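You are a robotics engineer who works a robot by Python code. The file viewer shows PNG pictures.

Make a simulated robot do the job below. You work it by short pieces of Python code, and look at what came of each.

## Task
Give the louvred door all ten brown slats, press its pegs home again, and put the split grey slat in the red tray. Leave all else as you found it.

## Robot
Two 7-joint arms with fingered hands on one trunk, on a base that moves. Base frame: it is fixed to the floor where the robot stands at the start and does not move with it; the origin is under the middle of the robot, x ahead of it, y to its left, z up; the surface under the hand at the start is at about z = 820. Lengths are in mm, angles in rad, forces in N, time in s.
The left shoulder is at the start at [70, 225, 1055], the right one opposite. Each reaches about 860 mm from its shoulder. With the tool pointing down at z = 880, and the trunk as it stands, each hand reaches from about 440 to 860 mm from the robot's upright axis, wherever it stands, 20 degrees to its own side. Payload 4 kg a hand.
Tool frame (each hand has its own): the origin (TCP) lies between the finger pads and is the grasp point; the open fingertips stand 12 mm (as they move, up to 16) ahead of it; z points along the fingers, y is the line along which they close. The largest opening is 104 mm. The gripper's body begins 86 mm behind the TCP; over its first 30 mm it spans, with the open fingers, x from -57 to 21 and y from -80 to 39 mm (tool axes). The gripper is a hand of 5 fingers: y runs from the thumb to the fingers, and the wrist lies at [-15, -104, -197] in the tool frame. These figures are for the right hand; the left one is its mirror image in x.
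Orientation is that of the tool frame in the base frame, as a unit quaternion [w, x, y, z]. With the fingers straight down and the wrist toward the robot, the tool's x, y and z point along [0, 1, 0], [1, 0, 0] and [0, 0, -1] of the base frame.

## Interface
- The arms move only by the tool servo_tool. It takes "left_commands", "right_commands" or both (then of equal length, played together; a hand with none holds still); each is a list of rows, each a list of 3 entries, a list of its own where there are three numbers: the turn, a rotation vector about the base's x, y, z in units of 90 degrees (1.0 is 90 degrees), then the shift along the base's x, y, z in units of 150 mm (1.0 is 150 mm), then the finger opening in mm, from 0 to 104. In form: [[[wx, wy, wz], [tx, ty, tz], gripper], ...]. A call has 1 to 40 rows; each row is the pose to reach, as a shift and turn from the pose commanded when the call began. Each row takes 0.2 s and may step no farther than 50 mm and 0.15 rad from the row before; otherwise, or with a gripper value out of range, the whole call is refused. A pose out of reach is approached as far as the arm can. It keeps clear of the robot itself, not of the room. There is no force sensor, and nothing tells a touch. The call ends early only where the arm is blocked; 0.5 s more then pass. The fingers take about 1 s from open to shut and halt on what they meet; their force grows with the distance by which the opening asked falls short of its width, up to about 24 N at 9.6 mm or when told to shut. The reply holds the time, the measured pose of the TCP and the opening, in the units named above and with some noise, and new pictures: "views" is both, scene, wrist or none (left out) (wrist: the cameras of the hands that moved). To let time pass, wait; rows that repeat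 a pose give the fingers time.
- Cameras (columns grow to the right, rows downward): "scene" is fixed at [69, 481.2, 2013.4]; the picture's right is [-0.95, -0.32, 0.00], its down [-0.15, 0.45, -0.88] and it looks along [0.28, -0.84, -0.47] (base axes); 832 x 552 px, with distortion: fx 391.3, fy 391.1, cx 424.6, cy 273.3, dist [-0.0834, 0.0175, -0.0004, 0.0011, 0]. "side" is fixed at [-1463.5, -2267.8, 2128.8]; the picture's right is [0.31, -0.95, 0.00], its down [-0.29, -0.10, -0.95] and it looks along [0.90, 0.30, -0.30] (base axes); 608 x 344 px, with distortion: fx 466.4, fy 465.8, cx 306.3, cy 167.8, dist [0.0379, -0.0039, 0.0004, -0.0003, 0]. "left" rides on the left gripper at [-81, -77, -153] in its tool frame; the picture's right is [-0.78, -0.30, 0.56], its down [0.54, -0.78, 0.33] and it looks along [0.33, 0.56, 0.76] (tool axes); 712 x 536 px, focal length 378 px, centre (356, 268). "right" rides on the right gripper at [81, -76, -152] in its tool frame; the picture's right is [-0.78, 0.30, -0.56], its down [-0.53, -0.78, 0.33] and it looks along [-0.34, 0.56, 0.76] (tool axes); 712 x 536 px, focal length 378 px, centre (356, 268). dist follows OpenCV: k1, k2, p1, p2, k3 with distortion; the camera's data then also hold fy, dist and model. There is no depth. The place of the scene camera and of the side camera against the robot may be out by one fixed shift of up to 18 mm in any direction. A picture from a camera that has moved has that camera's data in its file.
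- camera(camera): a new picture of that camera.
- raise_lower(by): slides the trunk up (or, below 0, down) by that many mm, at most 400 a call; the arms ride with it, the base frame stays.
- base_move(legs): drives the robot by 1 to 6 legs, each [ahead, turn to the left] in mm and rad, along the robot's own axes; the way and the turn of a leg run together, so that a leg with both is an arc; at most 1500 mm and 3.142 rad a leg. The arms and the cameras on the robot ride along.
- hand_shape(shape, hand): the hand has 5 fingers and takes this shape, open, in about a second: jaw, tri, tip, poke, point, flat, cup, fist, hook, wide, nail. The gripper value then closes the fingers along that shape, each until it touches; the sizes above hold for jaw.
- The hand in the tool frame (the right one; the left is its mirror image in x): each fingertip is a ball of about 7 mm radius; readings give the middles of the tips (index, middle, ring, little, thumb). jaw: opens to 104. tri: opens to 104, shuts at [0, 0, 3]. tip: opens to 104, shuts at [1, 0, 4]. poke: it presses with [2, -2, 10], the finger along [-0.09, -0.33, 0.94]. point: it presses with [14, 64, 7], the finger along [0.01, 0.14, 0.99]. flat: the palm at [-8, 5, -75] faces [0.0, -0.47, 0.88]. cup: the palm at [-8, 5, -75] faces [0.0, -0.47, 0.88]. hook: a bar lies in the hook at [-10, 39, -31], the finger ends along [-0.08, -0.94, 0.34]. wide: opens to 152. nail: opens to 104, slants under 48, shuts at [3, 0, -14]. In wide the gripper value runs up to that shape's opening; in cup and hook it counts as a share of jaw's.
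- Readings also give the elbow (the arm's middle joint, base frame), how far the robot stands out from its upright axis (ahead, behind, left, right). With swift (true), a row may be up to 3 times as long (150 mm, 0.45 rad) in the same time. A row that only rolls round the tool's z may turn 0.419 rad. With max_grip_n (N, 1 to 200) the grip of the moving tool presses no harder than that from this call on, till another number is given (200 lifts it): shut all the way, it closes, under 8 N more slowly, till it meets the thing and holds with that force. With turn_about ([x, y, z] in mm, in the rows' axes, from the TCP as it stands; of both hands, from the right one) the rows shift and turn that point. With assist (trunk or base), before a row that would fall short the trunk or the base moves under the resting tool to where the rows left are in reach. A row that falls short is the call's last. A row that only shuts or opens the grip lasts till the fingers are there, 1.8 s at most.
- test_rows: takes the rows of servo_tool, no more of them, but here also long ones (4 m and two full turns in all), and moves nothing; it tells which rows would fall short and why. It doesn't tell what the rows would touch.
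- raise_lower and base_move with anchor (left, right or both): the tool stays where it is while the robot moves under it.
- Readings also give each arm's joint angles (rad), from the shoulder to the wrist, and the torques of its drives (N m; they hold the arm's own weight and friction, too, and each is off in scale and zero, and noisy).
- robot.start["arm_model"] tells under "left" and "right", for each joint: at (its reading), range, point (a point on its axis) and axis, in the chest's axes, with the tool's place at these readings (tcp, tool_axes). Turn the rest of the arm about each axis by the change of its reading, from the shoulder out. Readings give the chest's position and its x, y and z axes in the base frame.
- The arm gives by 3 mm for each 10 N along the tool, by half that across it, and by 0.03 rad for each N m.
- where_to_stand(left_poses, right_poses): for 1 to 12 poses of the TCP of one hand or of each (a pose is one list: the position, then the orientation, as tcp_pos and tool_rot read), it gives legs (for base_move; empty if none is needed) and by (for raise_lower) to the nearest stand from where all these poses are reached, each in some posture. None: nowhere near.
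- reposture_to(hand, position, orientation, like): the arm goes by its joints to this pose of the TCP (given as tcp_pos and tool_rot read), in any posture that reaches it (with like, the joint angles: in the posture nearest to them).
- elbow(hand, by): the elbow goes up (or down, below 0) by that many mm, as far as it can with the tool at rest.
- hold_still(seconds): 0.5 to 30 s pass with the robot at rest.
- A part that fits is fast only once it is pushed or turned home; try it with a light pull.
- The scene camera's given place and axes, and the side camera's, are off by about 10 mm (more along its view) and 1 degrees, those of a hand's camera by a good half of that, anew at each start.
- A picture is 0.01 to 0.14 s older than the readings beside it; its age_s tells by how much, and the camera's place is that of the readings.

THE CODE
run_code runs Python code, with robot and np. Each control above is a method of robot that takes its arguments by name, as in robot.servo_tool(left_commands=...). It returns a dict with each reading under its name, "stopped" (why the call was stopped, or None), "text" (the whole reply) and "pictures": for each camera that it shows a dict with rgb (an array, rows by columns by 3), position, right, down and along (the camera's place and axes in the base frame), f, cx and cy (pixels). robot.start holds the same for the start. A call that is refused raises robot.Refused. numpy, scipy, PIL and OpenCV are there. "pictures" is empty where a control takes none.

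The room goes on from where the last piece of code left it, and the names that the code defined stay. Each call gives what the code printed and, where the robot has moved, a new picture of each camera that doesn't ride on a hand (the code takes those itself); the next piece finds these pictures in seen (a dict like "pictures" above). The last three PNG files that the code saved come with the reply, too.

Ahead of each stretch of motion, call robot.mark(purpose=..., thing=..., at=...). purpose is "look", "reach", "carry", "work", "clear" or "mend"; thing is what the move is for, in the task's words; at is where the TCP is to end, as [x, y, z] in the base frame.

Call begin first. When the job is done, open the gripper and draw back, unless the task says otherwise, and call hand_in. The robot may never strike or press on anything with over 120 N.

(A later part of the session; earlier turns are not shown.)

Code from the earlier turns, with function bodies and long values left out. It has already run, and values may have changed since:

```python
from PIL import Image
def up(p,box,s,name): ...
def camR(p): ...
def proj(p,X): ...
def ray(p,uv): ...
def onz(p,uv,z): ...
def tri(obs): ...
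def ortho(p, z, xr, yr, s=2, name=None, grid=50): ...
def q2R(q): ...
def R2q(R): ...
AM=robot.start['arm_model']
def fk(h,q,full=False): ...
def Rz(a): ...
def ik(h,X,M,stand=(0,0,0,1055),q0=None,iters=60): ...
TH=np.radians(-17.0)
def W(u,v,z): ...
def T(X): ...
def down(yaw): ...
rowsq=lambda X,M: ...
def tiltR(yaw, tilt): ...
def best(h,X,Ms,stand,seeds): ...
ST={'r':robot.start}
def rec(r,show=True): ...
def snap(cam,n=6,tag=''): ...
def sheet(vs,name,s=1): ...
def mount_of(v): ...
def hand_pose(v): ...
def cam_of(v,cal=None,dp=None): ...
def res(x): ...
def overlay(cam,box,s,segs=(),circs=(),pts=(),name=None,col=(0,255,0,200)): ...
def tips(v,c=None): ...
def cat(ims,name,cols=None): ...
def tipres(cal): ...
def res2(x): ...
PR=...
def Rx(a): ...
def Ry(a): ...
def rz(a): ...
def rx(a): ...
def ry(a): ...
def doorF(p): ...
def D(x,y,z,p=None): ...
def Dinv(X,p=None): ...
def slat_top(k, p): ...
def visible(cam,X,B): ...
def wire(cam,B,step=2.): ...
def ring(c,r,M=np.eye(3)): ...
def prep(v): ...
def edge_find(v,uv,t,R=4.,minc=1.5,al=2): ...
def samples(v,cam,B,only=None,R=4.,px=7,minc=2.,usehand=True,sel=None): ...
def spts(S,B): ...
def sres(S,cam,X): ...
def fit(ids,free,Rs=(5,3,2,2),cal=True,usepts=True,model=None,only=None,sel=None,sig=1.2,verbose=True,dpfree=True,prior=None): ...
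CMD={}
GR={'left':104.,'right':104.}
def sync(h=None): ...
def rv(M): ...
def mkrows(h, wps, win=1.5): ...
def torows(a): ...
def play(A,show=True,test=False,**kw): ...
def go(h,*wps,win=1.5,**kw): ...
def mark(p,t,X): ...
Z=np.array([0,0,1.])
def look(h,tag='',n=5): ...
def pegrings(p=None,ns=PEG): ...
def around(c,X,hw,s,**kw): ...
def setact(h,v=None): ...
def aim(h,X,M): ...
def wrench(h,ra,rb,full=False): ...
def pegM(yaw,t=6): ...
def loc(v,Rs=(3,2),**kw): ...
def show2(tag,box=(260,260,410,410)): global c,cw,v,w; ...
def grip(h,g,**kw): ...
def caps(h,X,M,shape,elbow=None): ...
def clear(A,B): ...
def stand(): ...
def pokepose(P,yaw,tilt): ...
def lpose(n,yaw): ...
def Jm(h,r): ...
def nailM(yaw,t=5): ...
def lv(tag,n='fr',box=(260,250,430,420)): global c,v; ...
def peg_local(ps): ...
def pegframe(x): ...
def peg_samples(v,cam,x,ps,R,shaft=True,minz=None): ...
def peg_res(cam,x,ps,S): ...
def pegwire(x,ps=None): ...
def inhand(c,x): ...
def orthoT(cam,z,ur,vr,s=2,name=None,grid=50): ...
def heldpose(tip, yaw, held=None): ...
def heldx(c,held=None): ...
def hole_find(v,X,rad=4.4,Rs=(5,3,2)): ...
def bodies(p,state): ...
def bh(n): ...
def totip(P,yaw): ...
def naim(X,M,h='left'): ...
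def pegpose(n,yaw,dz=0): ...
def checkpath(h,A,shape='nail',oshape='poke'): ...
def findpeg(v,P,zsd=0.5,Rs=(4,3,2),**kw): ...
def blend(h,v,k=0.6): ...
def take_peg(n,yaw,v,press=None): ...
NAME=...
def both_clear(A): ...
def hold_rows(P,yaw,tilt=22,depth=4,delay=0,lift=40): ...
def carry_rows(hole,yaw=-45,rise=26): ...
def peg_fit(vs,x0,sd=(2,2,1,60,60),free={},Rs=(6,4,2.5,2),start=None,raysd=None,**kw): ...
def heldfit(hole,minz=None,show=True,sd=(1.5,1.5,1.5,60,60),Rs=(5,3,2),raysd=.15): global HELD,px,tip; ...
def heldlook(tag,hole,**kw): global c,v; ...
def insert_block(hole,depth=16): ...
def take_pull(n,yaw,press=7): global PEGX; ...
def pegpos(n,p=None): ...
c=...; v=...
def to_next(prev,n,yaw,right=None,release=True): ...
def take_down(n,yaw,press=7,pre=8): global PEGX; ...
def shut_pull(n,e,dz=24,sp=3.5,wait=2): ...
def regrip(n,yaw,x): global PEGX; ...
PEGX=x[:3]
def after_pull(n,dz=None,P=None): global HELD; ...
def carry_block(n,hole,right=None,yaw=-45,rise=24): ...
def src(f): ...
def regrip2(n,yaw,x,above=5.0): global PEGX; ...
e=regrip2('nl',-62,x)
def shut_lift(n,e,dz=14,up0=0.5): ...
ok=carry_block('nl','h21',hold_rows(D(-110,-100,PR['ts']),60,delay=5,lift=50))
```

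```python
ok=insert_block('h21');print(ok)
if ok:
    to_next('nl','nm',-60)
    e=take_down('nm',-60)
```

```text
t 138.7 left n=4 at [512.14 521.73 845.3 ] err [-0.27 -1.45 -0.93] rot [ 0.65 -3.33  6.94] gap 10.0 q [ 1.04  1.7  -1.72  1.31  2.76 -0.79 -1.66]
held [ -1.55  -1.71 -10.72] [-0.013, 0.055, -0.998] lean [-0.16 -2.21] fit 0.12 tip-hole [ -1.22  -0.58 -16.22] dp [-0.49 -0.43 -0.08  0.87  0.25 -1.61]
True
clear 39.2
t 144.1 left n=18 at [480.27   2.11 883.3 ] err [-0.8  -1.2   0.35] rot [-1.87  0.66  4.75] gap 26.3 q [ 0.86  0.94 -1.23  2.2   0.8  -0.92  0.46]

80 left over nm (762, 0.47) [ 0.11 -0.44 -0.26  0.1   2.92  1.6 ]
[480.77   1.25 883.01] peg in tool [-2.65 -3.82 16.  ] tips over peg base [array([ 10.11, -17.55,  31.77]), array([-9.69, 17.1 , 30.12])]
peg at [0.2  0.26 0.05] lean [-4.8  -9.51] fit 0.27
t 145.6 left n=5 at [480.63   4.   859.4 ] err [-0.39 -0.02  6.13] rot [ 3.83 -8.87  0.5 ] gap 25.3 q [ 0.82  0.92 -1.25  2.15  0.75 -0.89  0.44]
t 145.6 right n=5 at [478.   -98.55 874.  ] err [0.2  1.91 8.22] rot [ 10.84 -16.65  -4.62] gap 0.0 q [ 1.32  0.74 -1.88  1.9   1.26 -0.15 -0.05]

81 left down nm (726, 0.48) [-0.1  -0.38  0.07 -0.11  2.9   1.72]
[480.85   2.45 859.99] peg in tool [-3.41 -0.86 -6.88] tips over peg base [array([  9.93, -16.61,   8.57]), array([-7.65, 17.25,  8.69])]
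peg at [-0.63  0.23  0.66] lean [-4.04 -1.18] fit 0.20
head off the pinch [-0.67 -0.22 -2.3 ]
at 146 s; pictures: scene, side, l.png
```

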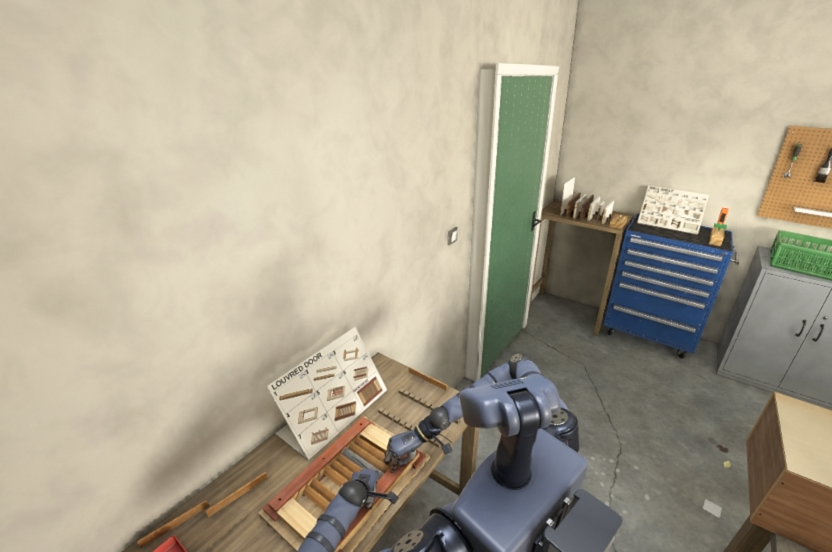

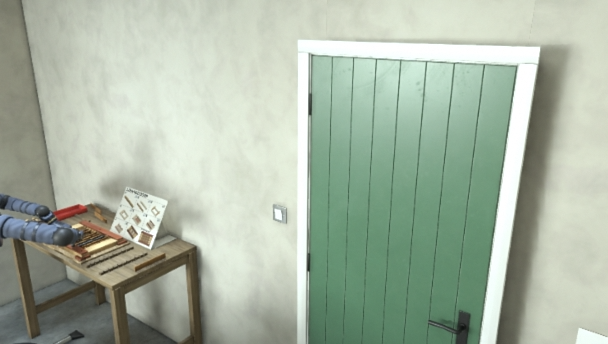

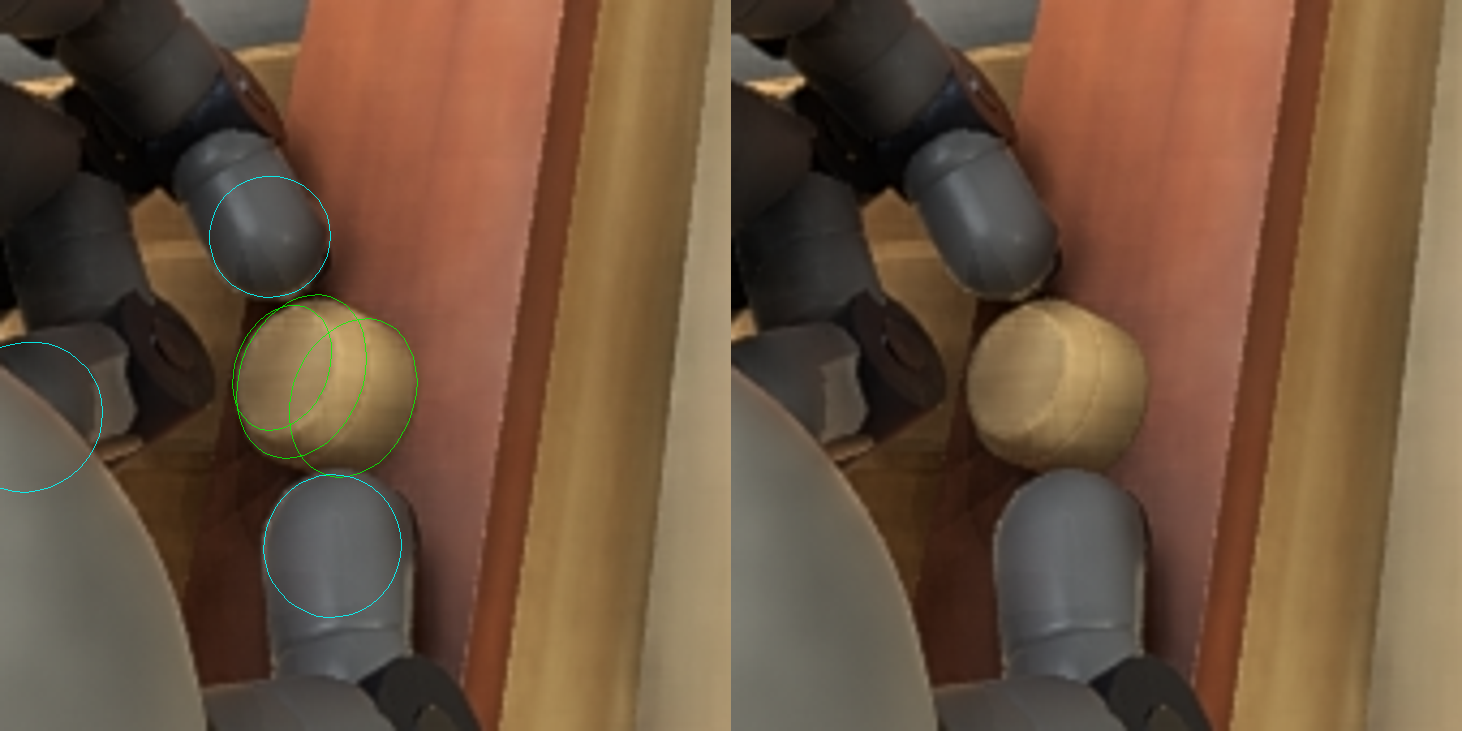

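```python
x=shut_pull('nm',e)
```

```text
side shift [-0.58 -1.3   0.  ]
t 148.7 left n=11 at [479.92   2.21 874.1 ] err [-0.52 -0.51 -3.17] rot [ 1.49 -3.44 -1.72] gap 5.8 q [ 0.84  0.93 -1.24  2.18  0.78 -0.92  0.44]
[[-3.9, 11.2, -10.7], [8.2, -1.8, -58.2], [24.8, -3.9, -66.3], [36.9, -5.2, -70.8], [-2.2, -14.6, -13.6]] [11.46, 3.97, 8.03, 6.28, -0.25, 1.11, 0.13]

82 left pull nm (748, 0.61) [0.67 0.11 0.31 1.23 3.04 0.6 ]
[480.32   2.15 874.62] peg in tool [-2.87 -1.99  7.73] tips over peg base [array([  4.89, -10.73,  19.38]), array([-6.51, 12.64, 20.3 ])]
risen [-1.02  0.08  3.38] [ 11.86 -16.46] fit 0.25 (array([-3.71, -2.31,  4.31]), array([-0.02,  0.08, -1.  ])) [65, 65, 15, 16, 17, 12, 16]
at 149 s; pictures: scene, side, l.png
```

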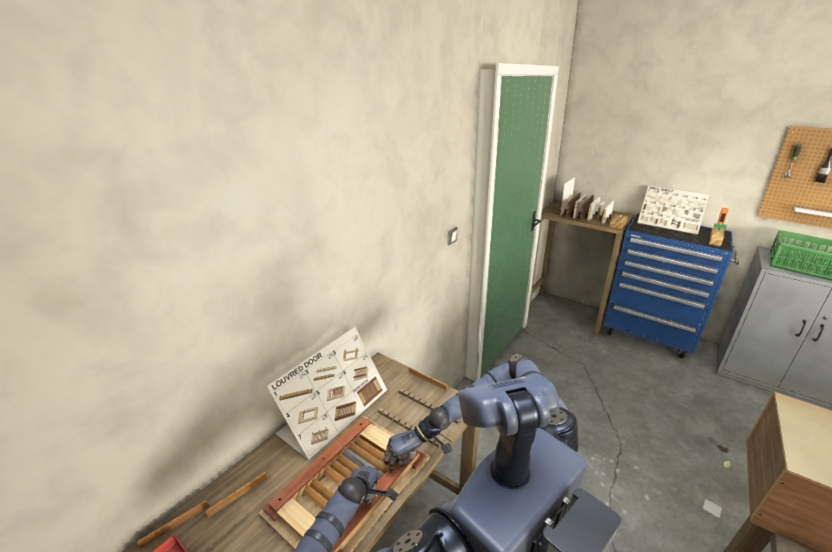

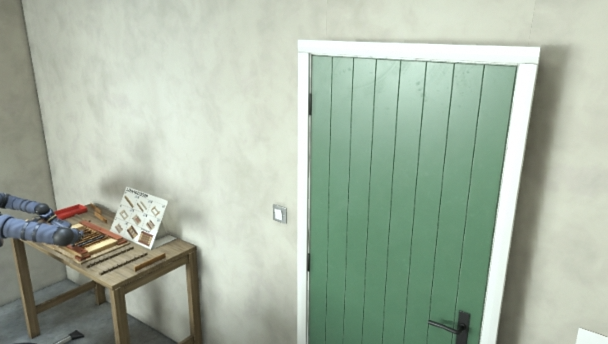

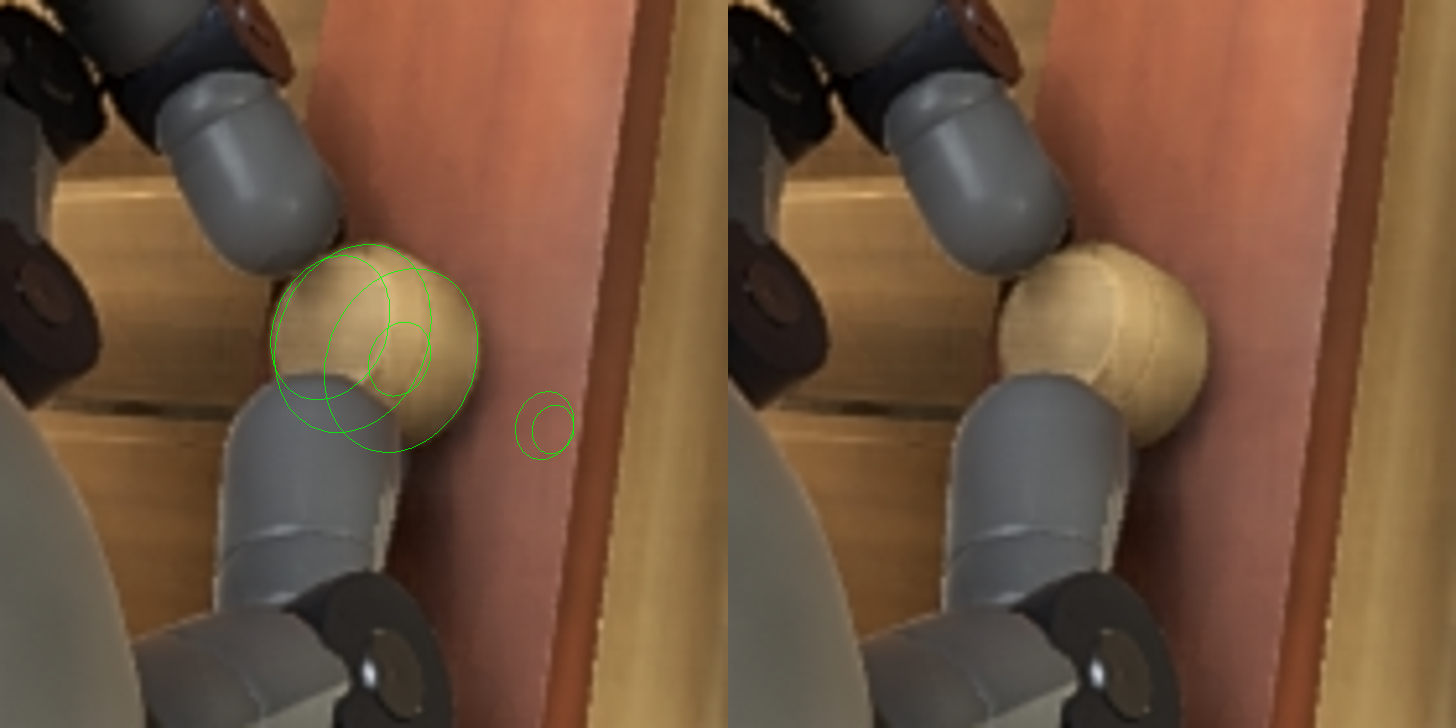

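```python
e=regrip('nm',-60,x)
```

```text
t 151.5 left n=4 at [479.44   3.11 862.1 ] err [-1.44 -0.09  3.56] rot [-1.21 -2.33  4.65] gap 23.9 q [ 0.81  0.92 -1.24  2.16  0.75 -0.89  0.45]

83 left down nm (707, 0.7) [ 0.44 -0.34  0.04  0.9   3.21  0.72]
[479.6    2.33 861.68] peg in tool [-2.32 -0.5  -5.12] tips over peg base [array([ 10.53, -15.92,   8.99]), array([-9.35, 17.94,  9.52])]
peg at [-0.24  0.31  0.98] lean [ 0.56 -5.93] fit 0.17
head off the pinch [-0.46 -0.17 -0.92] risen 4.360211399531181
at 152 s; pictures: scene, side, l.png
```

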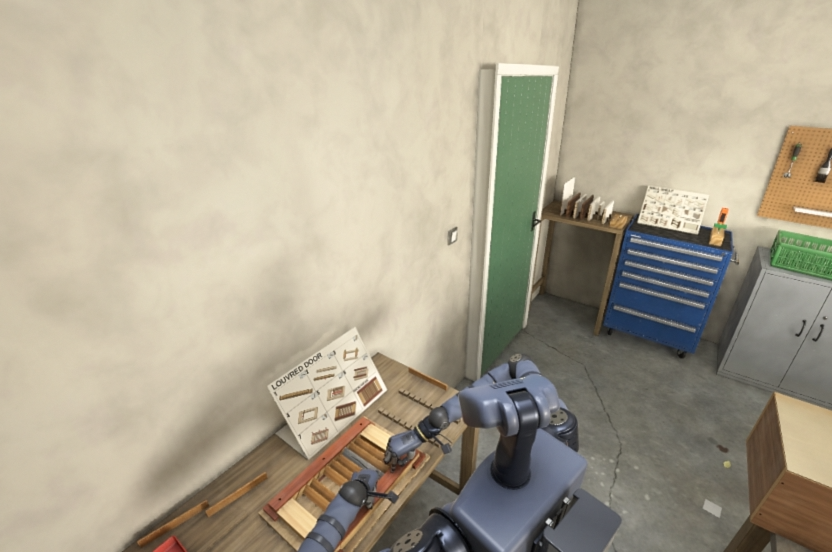

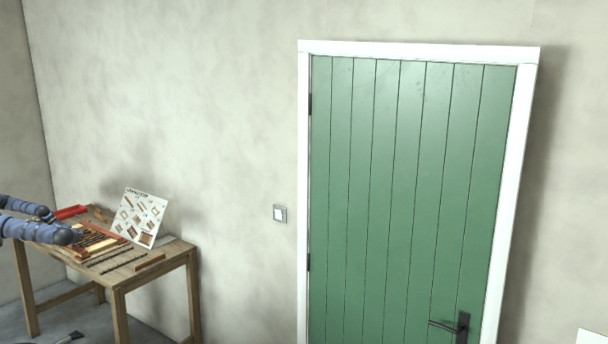

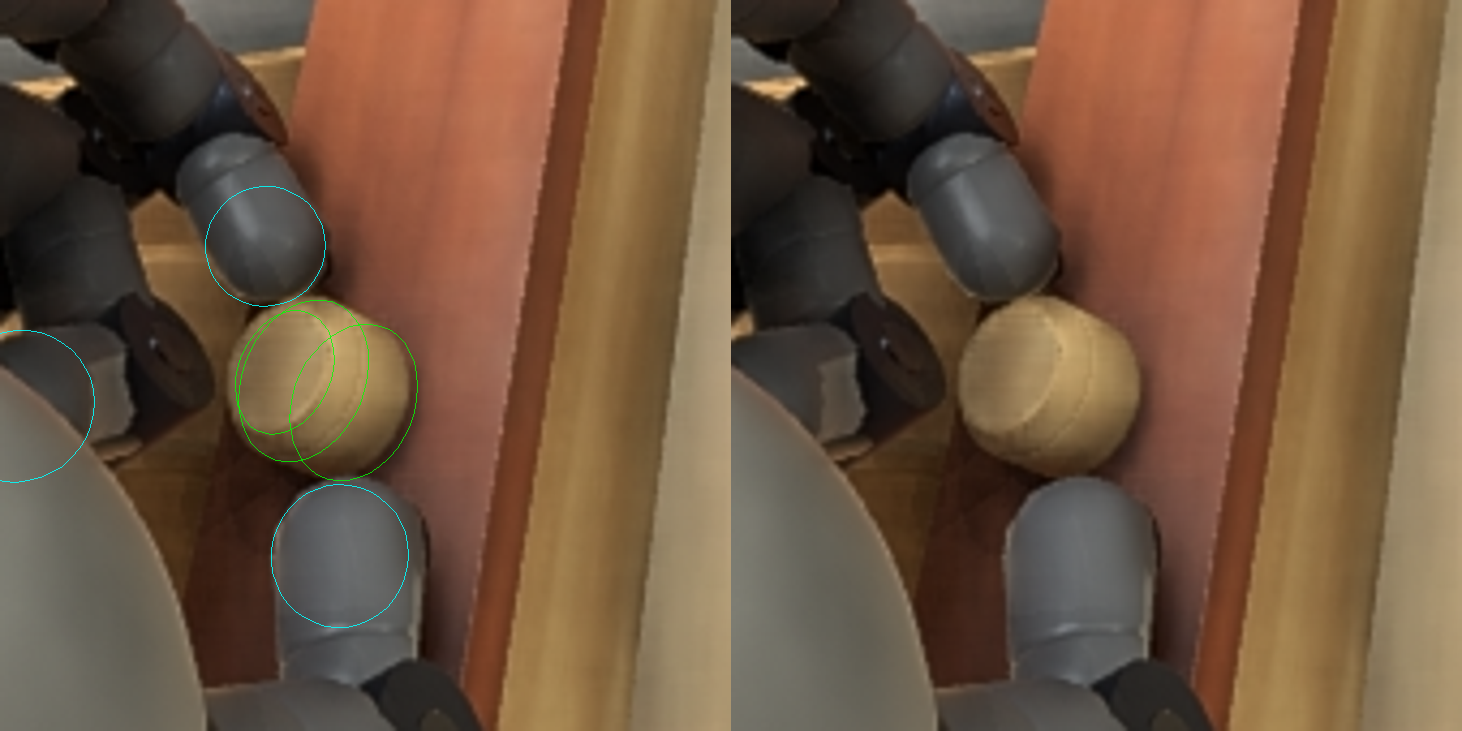

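```python
x=shut_lift('nm',e,dz=21,up0=0.)
```

```text
t 154.6 left n=6 at [479.73   3.2  878.7 ] err [-0.84  0.18 -0.84] rot [-1.98 -0.57  2.59] gap 10.1 q [ 0.84  0.93 -1.23  2.19  0.79 -0.92  0.45]
[[-3.9, 12.6, -14.1], [8.2, -2.5, -58.5], [24.4, -4.8, -65.3], [37.4, -4.7, -70.4], [-2.2, -14.2, -16.8]]

84 left pull nm (746, 0.71) [ 0.38 -0.37  0.1   0.9   2.81 -0.07]
[479.78   2.87 879.21] peg in tool [-2.66 -1.51 12.39] tips over peg base [array([  5.08, -10.88,  27.53]), array([-6.98, 13.26, 28.09])]
risen [-1.54  1.07 22.08] [-13.07  -6.61] fit 0.20 (array([-3.59, -1.45, -9.75]), array([-0.01,  0.07, -1.  ])) [20, 21, 21, 14, 86, 88, 89]
at 155 s; pictures: scene, side, l.png
```

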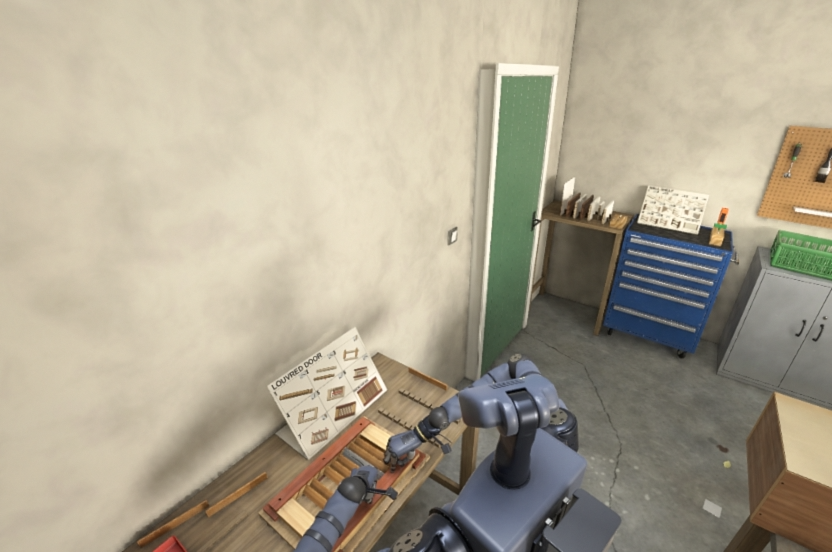

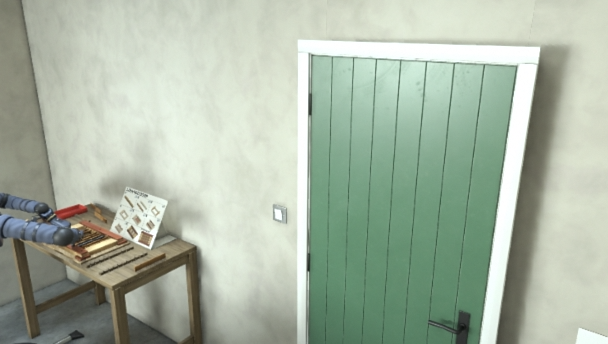

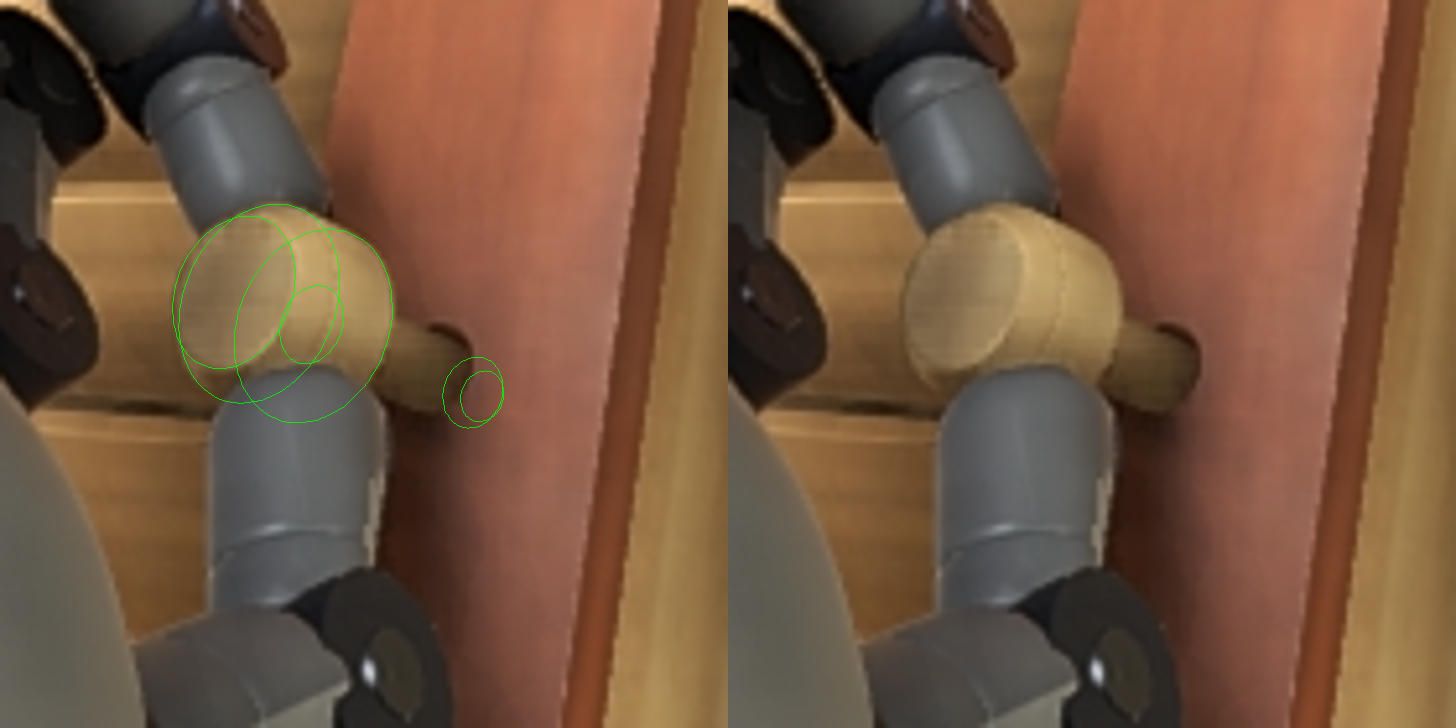

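```python
w=look('right','see left nail hand');cw=loc(w)
print(PR)
print([Dinv(slat_top(k,PR)) for k in range(1,11)])
P=c['X']-c['M'][:,2]*35
cat([overlay(cw,(0,0,712,536),1.3,[],tips(v)),around(cw,P,110,3.2)],'r.png')
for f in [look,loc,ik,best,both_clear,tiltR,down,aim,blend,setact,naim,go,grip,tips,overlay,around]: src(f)
```

```text
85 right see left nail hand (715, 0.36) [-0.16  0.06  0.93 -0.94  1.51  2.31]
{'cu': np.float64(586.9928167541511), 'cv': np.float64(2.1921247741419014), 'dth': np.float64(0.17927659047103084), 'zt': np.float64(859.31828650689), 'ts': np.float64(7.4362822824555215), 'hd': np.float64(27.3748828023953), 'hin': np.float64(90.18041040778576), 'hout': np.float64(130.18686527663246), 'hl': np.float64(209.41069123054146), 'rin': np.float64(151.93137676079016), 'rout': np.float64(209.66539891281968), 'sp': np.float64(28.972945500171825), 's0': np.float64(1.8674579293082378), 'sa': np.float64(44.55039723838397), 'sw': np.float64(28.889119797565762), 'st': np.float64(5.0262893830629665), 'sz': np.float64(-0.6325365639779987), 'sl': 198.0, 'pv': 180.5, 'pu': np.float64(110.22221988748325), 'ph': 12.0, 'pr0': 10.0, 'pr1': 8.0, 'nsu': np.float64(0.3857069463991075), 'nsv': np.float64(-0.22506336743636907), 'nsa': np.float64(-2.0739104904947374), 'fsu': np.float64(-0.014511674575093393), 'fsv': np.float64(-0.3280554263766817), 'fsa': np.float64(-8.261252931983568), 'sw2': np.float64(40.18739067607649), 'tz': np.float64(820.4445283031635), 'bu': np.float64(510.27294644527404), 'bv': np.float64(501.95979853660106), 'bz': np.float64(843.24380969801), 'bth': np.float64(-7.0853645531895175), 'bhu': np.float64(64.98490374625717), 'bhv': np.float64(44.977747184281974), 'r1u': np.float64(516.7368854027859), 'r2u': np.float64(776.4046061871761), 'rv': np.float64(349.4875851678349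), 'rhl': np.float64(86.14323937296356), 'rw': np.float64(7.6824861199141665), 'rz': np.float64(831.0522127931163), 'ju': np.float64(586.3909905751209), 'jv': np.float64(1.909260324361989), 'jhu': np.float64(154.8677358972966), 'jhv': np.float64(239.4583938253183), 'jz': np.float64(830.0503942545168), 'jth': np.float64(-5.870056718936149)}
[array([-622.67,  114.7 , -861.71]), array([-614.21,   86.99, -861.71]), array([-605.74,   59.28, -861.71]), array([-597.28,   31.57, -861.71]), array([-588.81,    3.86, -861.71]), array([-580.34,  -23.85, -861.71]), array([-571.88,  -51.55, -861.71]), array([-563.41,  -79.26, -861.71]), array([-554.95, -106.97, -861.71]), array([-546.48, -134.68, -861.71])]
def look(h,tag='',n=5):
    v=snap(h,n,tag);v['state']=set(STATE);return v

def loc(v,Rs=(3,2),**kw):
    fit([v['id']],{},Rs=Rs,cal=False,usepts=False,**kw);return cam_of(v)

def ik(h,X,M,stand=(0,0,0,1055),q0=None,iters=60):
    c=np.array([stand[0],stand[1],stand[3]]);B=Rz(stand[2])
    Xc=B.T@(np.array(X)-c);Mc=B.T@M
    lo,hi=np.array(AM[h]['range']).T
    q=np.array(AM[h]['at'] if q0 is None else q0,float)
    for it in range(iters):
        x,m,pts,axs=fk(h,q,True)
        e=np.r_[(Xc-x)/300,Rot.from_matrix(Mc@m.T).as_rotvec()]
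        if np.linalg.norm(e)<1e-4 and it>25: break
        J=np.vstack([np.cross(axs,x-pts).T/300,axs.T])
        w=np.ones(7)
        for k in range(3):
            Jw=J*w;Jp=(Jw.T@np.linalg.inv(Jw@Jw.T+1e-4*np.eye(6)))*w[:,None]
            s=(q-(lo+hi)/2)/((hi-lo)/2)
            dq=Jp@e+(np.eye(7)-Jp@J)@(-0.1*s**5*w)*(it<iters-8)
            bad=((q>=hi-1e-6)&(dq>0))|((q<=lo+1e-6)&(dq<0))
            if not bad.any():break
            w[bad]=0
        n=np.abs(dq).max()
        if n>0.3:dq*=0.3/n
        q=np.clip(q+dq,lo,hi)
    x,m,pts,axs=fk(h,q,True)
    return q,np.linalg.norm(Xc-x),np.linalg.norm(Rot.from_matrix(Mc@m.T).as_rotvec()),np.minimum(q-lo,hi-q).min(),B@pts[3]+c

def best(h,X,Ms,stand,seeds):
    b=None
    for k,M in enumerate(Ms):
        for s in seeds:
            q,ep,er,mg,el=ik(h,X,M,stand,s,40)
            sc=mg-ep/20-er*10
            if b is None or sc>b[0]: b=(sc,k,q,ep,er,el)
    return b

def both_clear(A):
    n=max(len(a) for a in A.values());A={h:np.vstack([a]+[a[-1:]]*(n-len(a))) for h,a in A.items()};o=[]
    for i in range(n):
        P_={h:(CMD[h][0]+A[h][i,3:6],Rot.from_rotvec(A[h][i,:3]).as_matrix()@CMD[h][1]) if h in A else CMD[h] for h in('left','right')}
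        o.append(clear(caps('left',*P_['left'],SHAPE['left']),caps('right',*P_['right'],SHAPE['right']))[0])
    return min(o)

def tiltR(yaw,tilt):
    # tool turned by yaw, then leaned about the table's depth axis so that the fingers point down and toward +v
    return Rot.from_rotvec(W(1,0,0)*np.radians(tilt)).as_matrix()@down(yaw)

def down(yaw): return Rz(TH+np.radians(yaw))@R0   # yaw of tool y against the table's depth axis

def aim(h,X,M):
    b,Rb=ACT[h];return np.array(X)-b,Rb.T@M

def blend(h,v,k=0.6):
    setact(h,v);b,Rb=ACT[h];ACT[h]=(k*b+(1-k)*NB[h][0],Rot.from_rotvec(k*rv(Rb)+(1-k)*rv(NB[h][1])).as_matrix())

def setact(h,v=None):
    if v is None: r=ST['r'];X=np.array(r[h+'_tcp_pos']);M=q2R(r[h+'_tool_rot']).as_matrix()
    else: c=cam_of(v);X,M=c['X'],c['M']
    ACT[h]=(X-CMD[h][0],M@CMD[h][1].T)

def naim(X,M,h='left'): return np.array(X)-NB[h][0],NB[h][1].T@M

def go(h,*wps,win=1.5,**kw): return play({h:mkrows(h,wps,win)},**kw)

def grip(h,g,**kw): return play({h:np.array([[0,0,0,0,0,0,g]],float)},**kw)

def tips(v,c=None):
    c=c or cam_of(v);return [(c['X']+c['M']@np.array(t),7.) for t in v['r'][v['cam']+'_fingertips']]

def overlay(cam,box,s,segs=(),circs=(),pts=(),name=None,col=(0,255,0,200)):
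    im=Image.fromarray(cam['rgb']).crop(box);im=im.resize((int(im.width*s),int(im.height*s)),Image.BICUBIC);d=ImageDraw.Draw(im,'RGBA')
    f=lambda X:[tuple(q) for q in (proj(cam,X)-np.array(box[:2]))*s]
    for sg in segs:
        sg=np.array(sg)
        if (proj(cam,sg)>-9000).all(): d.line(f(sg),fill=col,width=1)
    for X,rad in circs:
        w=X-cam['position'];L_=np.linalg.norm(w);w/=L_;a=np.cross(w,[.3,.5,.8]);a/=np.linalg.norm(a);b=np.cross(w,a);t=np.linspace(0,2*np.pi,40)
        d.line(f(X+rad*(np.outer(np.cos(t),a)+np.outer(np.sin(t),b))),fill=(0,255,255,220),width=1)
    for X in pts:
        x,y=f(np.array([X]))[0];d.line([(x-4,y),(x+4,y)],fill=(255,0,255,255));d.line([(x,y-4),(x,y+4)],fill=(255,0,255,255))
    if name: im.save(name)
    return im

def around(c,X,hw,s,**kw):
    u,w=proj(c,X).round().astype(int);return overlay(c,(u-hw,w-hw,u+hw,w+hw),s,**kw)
at 155 s; pictures: r.png
```

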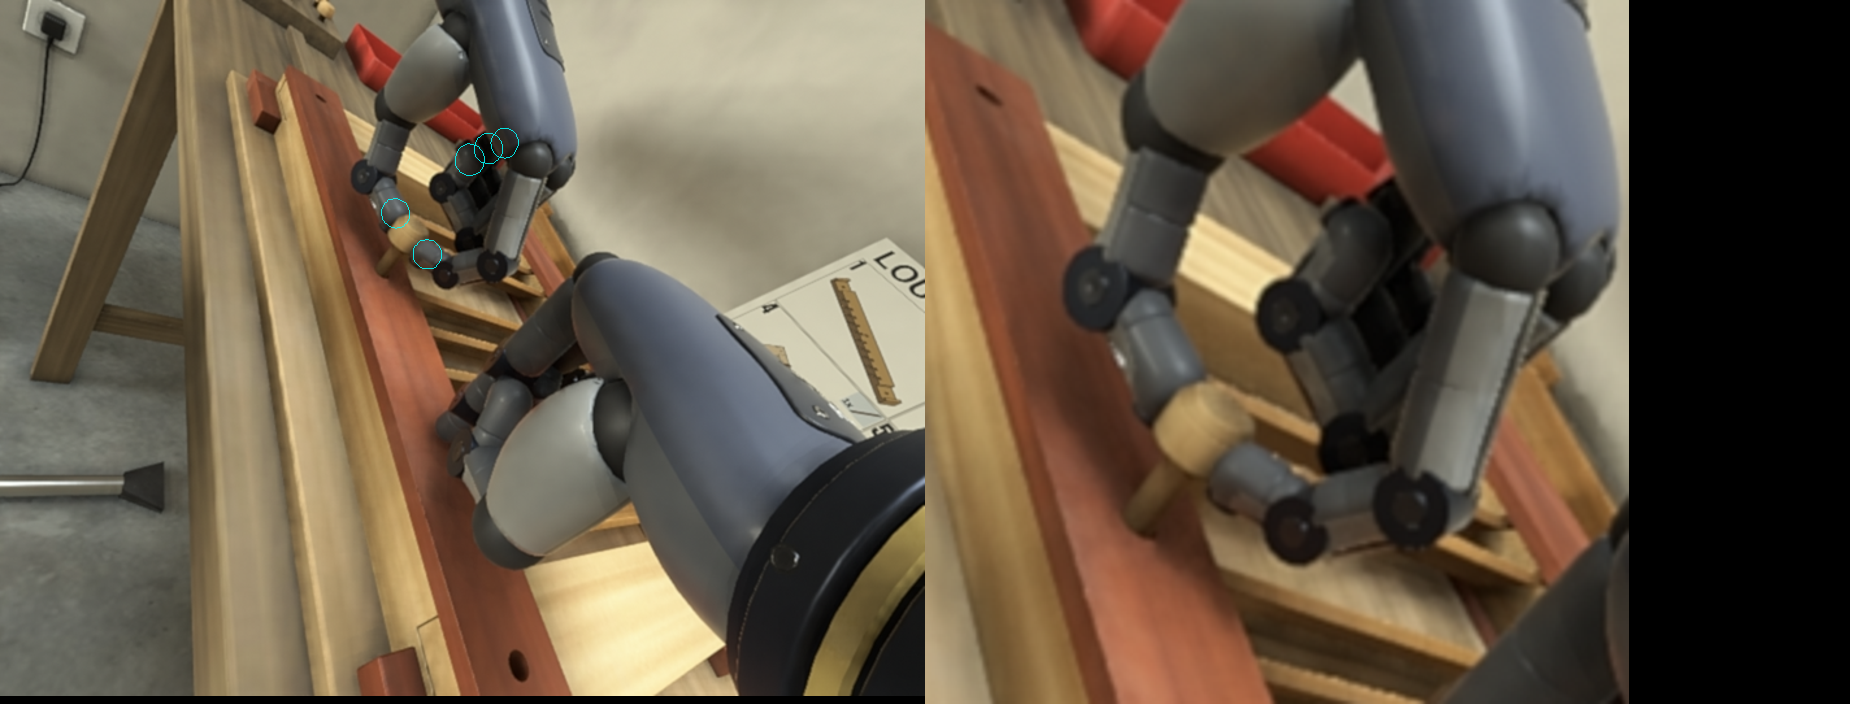

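```python
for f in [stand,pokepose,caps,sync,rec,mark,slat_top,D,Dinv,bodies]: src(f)
print(stand(),AM['left']['range'],AM['right']['range'])
r=ST['r'];print({k:r[k] for k in r if 'stand' in k or 'chest' in k or 'base' in k or 'out' in k})
```

```text
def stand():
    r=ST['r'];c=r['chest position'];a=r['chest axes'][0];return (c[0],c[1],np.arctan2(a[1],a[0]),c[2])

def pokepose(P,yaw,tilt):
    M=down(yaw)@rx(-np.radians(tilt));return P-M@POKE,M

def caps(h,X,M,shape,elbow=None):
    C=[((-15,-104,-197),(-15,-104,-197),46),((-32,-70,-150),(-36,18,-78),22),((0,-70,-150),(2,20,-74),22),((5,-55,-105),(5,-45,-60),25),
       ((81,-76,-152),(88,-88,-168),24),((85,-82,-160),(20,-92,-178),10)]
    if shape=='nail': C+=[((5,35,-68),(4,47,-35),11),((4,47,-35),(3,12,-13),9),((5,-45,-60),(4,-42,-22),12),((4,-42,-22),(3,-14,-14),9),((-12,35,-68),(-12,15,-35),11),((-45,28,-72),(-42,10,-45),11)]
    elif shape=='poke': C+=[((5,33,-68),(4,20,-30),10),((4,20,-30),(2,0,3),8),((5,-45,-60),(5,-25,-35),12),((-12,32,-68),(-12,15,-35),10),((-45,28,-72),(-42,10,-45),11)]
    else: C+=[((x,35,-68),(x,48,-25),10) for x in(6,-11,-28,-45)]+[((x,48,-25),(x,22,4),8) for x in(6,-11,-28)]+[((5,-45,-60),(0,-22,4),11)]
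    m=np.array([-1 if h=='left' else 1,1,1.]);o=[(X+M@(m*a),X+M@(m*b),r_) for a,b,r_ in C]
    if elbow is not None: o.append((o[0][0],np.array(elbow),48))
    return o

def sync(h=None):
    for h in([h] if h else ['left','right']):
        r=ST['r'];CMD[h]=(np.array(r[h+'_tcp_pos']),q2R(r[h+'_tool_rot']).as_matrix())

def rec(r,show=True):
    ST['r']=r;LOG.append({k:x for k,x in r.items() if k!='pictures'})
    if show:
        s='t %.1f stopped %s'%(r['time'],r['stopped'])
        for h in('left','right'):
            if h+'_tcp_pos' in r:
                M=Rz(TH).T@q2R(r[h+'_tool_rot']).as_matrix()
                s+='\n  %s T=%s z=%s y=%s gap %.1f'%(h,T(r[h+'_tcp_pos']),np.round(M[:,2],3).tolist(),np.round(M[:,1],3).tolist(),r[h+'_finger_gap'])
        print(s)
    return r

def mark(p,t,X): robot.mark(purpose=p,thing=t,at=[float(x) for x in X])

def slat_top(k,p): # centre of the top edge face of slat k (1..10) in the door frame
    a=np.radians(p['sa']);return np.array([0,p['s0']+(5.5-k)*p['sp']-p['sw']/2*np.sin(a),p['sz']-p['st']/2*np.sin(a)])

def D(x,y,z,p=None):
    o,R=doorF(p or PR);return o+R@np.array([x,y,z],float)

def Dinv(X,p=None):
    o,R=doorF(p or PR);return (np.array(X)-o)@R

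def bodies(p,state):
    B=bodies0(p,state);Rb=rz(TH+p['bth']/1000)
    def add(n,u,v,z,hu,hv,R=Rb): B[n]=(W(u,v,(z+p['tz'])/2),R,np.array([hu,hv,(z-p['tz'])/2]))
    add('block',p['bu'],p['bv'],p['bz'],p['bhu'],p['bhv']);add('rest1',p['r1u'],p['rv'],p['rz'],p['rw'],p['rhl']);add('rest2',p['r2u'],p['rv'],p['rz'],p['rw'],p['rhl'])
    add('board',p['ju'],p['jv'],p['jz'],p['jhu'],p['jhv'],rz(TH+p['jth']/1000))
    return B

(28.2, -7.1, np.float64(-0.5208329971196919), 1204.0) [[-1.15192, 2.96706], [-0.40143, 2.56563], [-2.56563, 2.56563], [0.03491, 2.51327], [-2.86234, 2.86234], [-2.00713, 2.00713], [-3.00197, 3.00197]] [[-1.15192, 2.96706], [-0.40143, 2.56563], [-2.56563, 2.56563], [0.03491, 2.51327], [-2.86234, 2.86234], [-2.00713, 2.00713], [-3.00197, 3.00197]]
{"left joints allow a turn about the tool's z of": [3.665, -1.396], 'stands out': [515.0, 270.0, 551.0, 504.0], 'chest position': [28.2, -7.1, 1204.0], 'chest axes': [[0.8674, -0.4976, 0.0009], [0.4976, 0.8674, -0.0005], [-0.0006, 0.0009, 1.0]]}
at 155 s; pictures: none, as the robot has not moved
```

```python
def stT(u,v_,hd,z): X=W(u,v_,0);return (X[0],X[1],TH+np.radians(hd),z)
SEED={h:[np.array(ST['r'][h+'_joint angles']),np.array(AM[h]['at']),np.array([0.9,1.0,-1.4,1.5,1.5,-0.8,0.]),np.array([1.2,0.6,-1.0,1.2,0.,-0.8,1.0])] for h in('left','right')}
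def reach(h,X,M,st):
    b=best(h,X,[M],st,SEED[h]);return b
def st_pos(k): p=slat_top(k,PR);return D(*p)
S45=lambda a=45: W(0,-np.sin(np.radians(a)),np.cos(np.radians(a)))
TASK=[('ns pick','left',D(-110,0,8),down(0)),('fs pick','left',D(110,0,8),down(0)),('rest a -90','left',W(630,305,839),down(-90)),('rest b -90','left',W(630,385,839),down(-90)),('rest a +90','left',W(630,305,839),down(90)),
 ('grey R thumb','right',st_pos(8),tiltR(90,22)),('grey R out','right',st_pos(8)+S45()*45,tiltR(90,40)),('grey L thumb','left',st_pos(8),tiltR(90,22)),('grey L fing','left',st_pos(8),tiltR(-90,8)),
 ('tray R','right',W(730,485,870),tiltR(90,35)),('tray L','left',W(735,490,860),tiltR(-90,0)),
 ('A','left',W(846,243,848),down(-10)),('B','left',W(917,412,848),down(-10)),('C-90','right',W(650,-525,848),down(-90)),('C+90','right',W(650,-525,848),down(90)),
 ('in1 L','left',st_pos(1)+S45()*22,tiltR(-90,35)),('in4 L','left',st_pos(4)+S45()*22,tiltR(-90,35)),('in8 R f','right',st_pos(8)+S45()*22,tiltR(-90,35)),('in8 R t','right',st_pos(8)+S45()*22,tiltR(90,38))]
STS=[(30,1,-12.8,1205),(140,0,-12.8,1205),(140,0,0,1205),(140,0,15,1205),(140,0,30,1205),(140,0,0,1130)]
print(' '*14,STS)
for n,h,X,M in TASK:
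    print('%-14s'%n,' '.join('%7.2f'%reach(h,X,M,stT(*s))[0] for s in STS))
```

```text
[(30, 1, -12.8, 1205), (140, 0, -12.8, 1205), (140, 0, 0, 1205), (140, 0, 15, 1205), (140, 0, 30, 1205), (140, 0, 0, 1130)]
ns pick           0.25    0.08    0.05    0.15    0.27    0.12
fs pick           0.73    0.50    0.56    0.39    0.05    0.48
rest a -90        0.76    0.73    0.84    0.78    0.56    0.78
rest b -90        0.62    0.59    0.75    0.63    0.31    0.65
rest a +90        0.19    0.18    0.12    0.10    0.11    0.11
grey R thumb      0.61    0.91    0.77    0.58    0.46    0.65
grey R out        0.62    0.74    0.73    0.70    0.39    0.72
grey L thumb     -1.01   -0.10   -3.10   -7.12  -11.24   -3.01
grey L fing       0.87    0.69    0.67    0.32   -1.27    0.68
tray R          -16.62  -15.91  -10.26   -4.28   -1.84   -7.59
tray L           -5.11   -0.12   -1.50   -3.65   -6.74   -0.85
A                 0.57    1.13    1.03    0.52   -3.95    1.04
B                -6.72    0.48   -1.98   -5.82   -8.92   -0.71
C-90              0.34    0.38    0.41    0.59    0.67    0.28
C+90             -5.64   -1.12    0.47    0.50    0.13    0.44
in1 L             0.60    0.52    0.58    0.56    0.21    0.50
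in4 L             0.59    0.57    0.57    0.32   -1.39    0.50
in8 R f           0.38    0.28    0.21    0.17    0.16    0.15
in8 R t           0.60    0.78    0.82    0.70    0.48    0.73
at 155 s; pictures: none, as the robot has not moved
```

```python
STS=[(140,0,-20,1205),(140,0,-30,1205),(140,0,-40,1205),(140,0,-30,1130),(100,0,-30,1205),(100,0,-30,1130),(140,-60,-25,1130),(140,0,-30,1060)]
TASK+=[('grey L out','left',st_pos(8)+S45()*45,tiltR(90,35)),('tray L 0','left',W(735,490,860),down(90)),('in8 L t','left',st_pos(8)+S45()*22,tiltR(90,38)),('in4 L t','left',st_pos(4)+S45()*22,tiltR(90,38))]
print(' '*14,STS)
for n,h,X,M in TASK:
    print('%-14s'%n,' '.join('%7.2f'%reach(h,X,M,stT(*s))[0] for s in STS))
b=reach('left',st_pos(8),tiltR(90,22),stT(140,0,-30,1205));print(b[2],T(b[5]))
```

```text
[(140, 0, -20, 1205), (140, 0, -30, 1205), (140, 0, -40, 1205), (140, 0, -30, 1130), (100, 0, -30, 1205), (100, 0, -30, 1130), (140, -60, -25, 1130), (140, 0, -30, 1060)]
ns pick           0.01   -1.47   -2.94   -3.45   -0.69   -2.58   -5.05   -3.94
fs pick           0.49    0.38    0.26    0.29    0.50    0.42    0.28    0.27
rest a -90        0.56    0.45    0.55    0.54    0.48    0.50    0.49    0.51
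rest b -90        0.45    0.43    0.63    0.52    0.36    0.46    0.46    0.48
rest a +90        0.23    0.22    0.22    0.27    0.32    0.21    0.33    0.13
grey R thumb      0.73    0.49    0.23    0.55    0.36    0.43    0.57    0.56
grey R out        0.75    0.54    0.27    0.56    0.41    0.48    0.59    0.57
grey L thumb     -0.62   -2.12   -3.54   -1.69   -0.91   -0.62   -1.79   -0.74
grey L fing       0.58    0.43    0.31    0.35    0.56    0.48    0.33    0.33
tray R          -21.74  -32.05  -36.33  -29.46  -31.17  -29.60  -35.32  -34.82
tray L            0.32    0.32    0.23    0.36   -1.53   -1.04   -2.57    0.23
A                 1.02    0.92    0.82    0.83    1.10    1.00    0.95    0.79
B                 0.68    0.81    0.33    0.94    0.39    0.61    0.60    0.98
C-90              0.41    0.49    0.15    0.37    0.30    0.48    0.23    0.29
C+90             -2.21   -3.92   -5.89   -3.32   -5.78   -5.06   -0.69   -3.21
in1 L             0.42    0.29    0.18    0.22    0.42    0.36    0.24    0.22
in4 L             0.55    0.40    0.27    0.34    0.53    0.48    0.32    0.34
in8 R f           0.28    0.30    0.14    0.28    0.27    0.29    0.25    0.30
in8 R t           0.73    0.51    0.23    0.53    0.37    0.45    0.57    0.55
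grey L out       -1.81   -1.13   -2.68   -0.87   -0.91   -1.21   -0.93   -1.08
tray L 0          0.52    0.77    0.66    0.67    0.70    0.64    0.70    0.59
in8 L t          -1.76   -1.51   -3.13   -1.33   -1.15   -1.36   -1.37   -1.19
in4 L t          -1.88   -3.20   -2.25   -3.24   -2.04   -1.93   -1.67   -2.42
[ 1.67 -0.13 -2.57  1.19  2.18 -1.78  3.  ] [ 568.59  -49.09 1221.79]
at 155 s; pictures: none, as the robot has not moved
```

```python
rng=np.random.default_rng(0)
def allsol(h,X,M,st,n=40):
    lo,hi=np.array(AM[h]['range']).T;o=[]
    for i in range(n):
        q,ep,er,mg,el=ik(h,X,M,st,lo+(hi-lo)*rng.uniform(.1,.9,7),70)
        if ep<1 and er<0.01 and not any(np.abs(q-p[1]).max()<0.5 for p in o): o.append((mg,q,T(el)))
    return sorted(o,key=lambda t:-t[0])
for s in[(30,1,-12.8,1205),(140,0,-15,1205),(140,0,-25,1205),(140,0,-25,1100)]:
    print(s)
    for t in allsol('left',st_pos(8),tiltR(90,22),stT(*s))[:4]: print('  %.2f'%t[0],t[1],t[2])
Image.fromarray(seen['side']['rgb']).crop((0,150,260,344)).resize((1300,970),Image.BICUBIC).save('s.png')
```

```text
(30, 1, -12.8, 1205)
(140, 0, -15, 1205)
  0.00 [ 1.49 -0.31 -2.26  1.   -1.31  2.01 -0.07] [ 533.92    9.55 1168.23]
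(140, 0, -25, 1205)
  0.01 [ 1.5  -0.04 -2.18  1.24 -1.31  2.    0.11] [ 583.24    9.91 1171.6 ]
(140, 0, -25, 1100)
  0.02 [ 1.83 -0.05 -2.26  1.41 -1.04  1.98  0.07] [ 575.57    9.45 1172.61]
at 155 s; pictures: s.png
```

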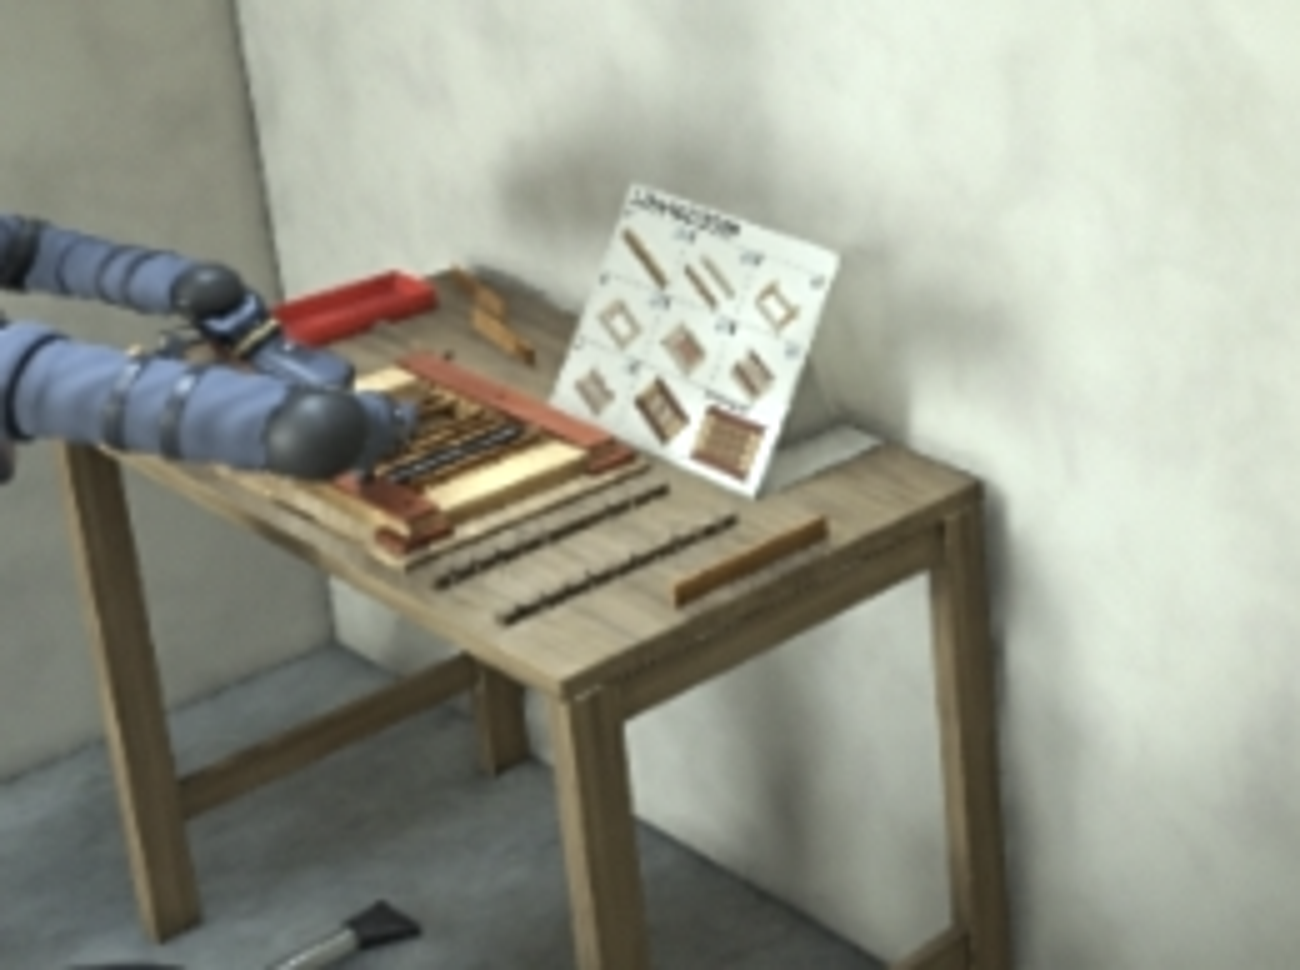

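```python
X0=CMD['right'][0]
Ar=mkrows('right',[(X0+Z*45,None,None,15),(W(560,-300,950),tiltR(85,22),None,30)])
Ar=np.vstack([np.tile(np.r_[np.zeros(6),GR['right']],(4,1)),Ar])
ok=carry_block('nm','h31',Ar,rise=22);print(ok)
```

```text
clear 38.9
21 rows: every row is in reach
left fingertips at the last pose, as now bent (base frame): [[609.0, 351.0, 862.0], [612.0, 371.0, 906.0], [625.0, 382.0, 911.0], [636.0, 388.0, 916.0], [598.0, 374.0, 862.0]]
right fingertips at the last pose, as now bent (base frame): [[447.0, -448.0, 948.0], [450.0, -474.0, 992.0], [462.0, -486.0, 999.0], [472.0, -494.0, 1003.0], [437.0, -466.0, 987.0]]
t 159.1 left n=20 at [473.99 524.4  871.6 ] err [-0.96 -0.34  0.02] rot [ 1.16  0.11 -4.6 ] gap 10.1 q [ 1.22  1.84 -1.82  1.44  2.65 -0.83 -1.6 ]
t 159.1 right n=20 at [ 561.26 -299.39  948.7 ] err [ 1.26  0.61 -1.3 ] rot [ 0.92 -2.08 -0.03] gap 0.0 q [ 1.26  0.68 -1.34  1.    2.39 -1.4  -1.54]
held [-4.41 -1.6  -9.17] [-0.002, 0.065, -0.998] lean [-3.62  9.68] fit 0.13 tip-hole [-0.69 -0.81  7.04] dp [ 0.11 -0.47 -0.25  0.64  0.27 -0.83]
t 160.7 left n=3 at [474.16 524.87 867.8 ] err [-1.35 -0.55  1.3 ] rot [-0.06 -0.61  1.31] gap 10.1 q [ 1.22  1.85 -1.84  1.44  2.66 -0.81 -1.61]
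held [-4.44 -1.58 -9.09] [-0.002, 0.066, -0.998] lean [-0.24  1.94] fit 0.10 tip-hole [-1.16  0.19  3.42] dp [-0.73 -0.61  0.16 -0.24 -0.07 -1.46]
True
at 161 s; pictures: scene, side, l.png
```

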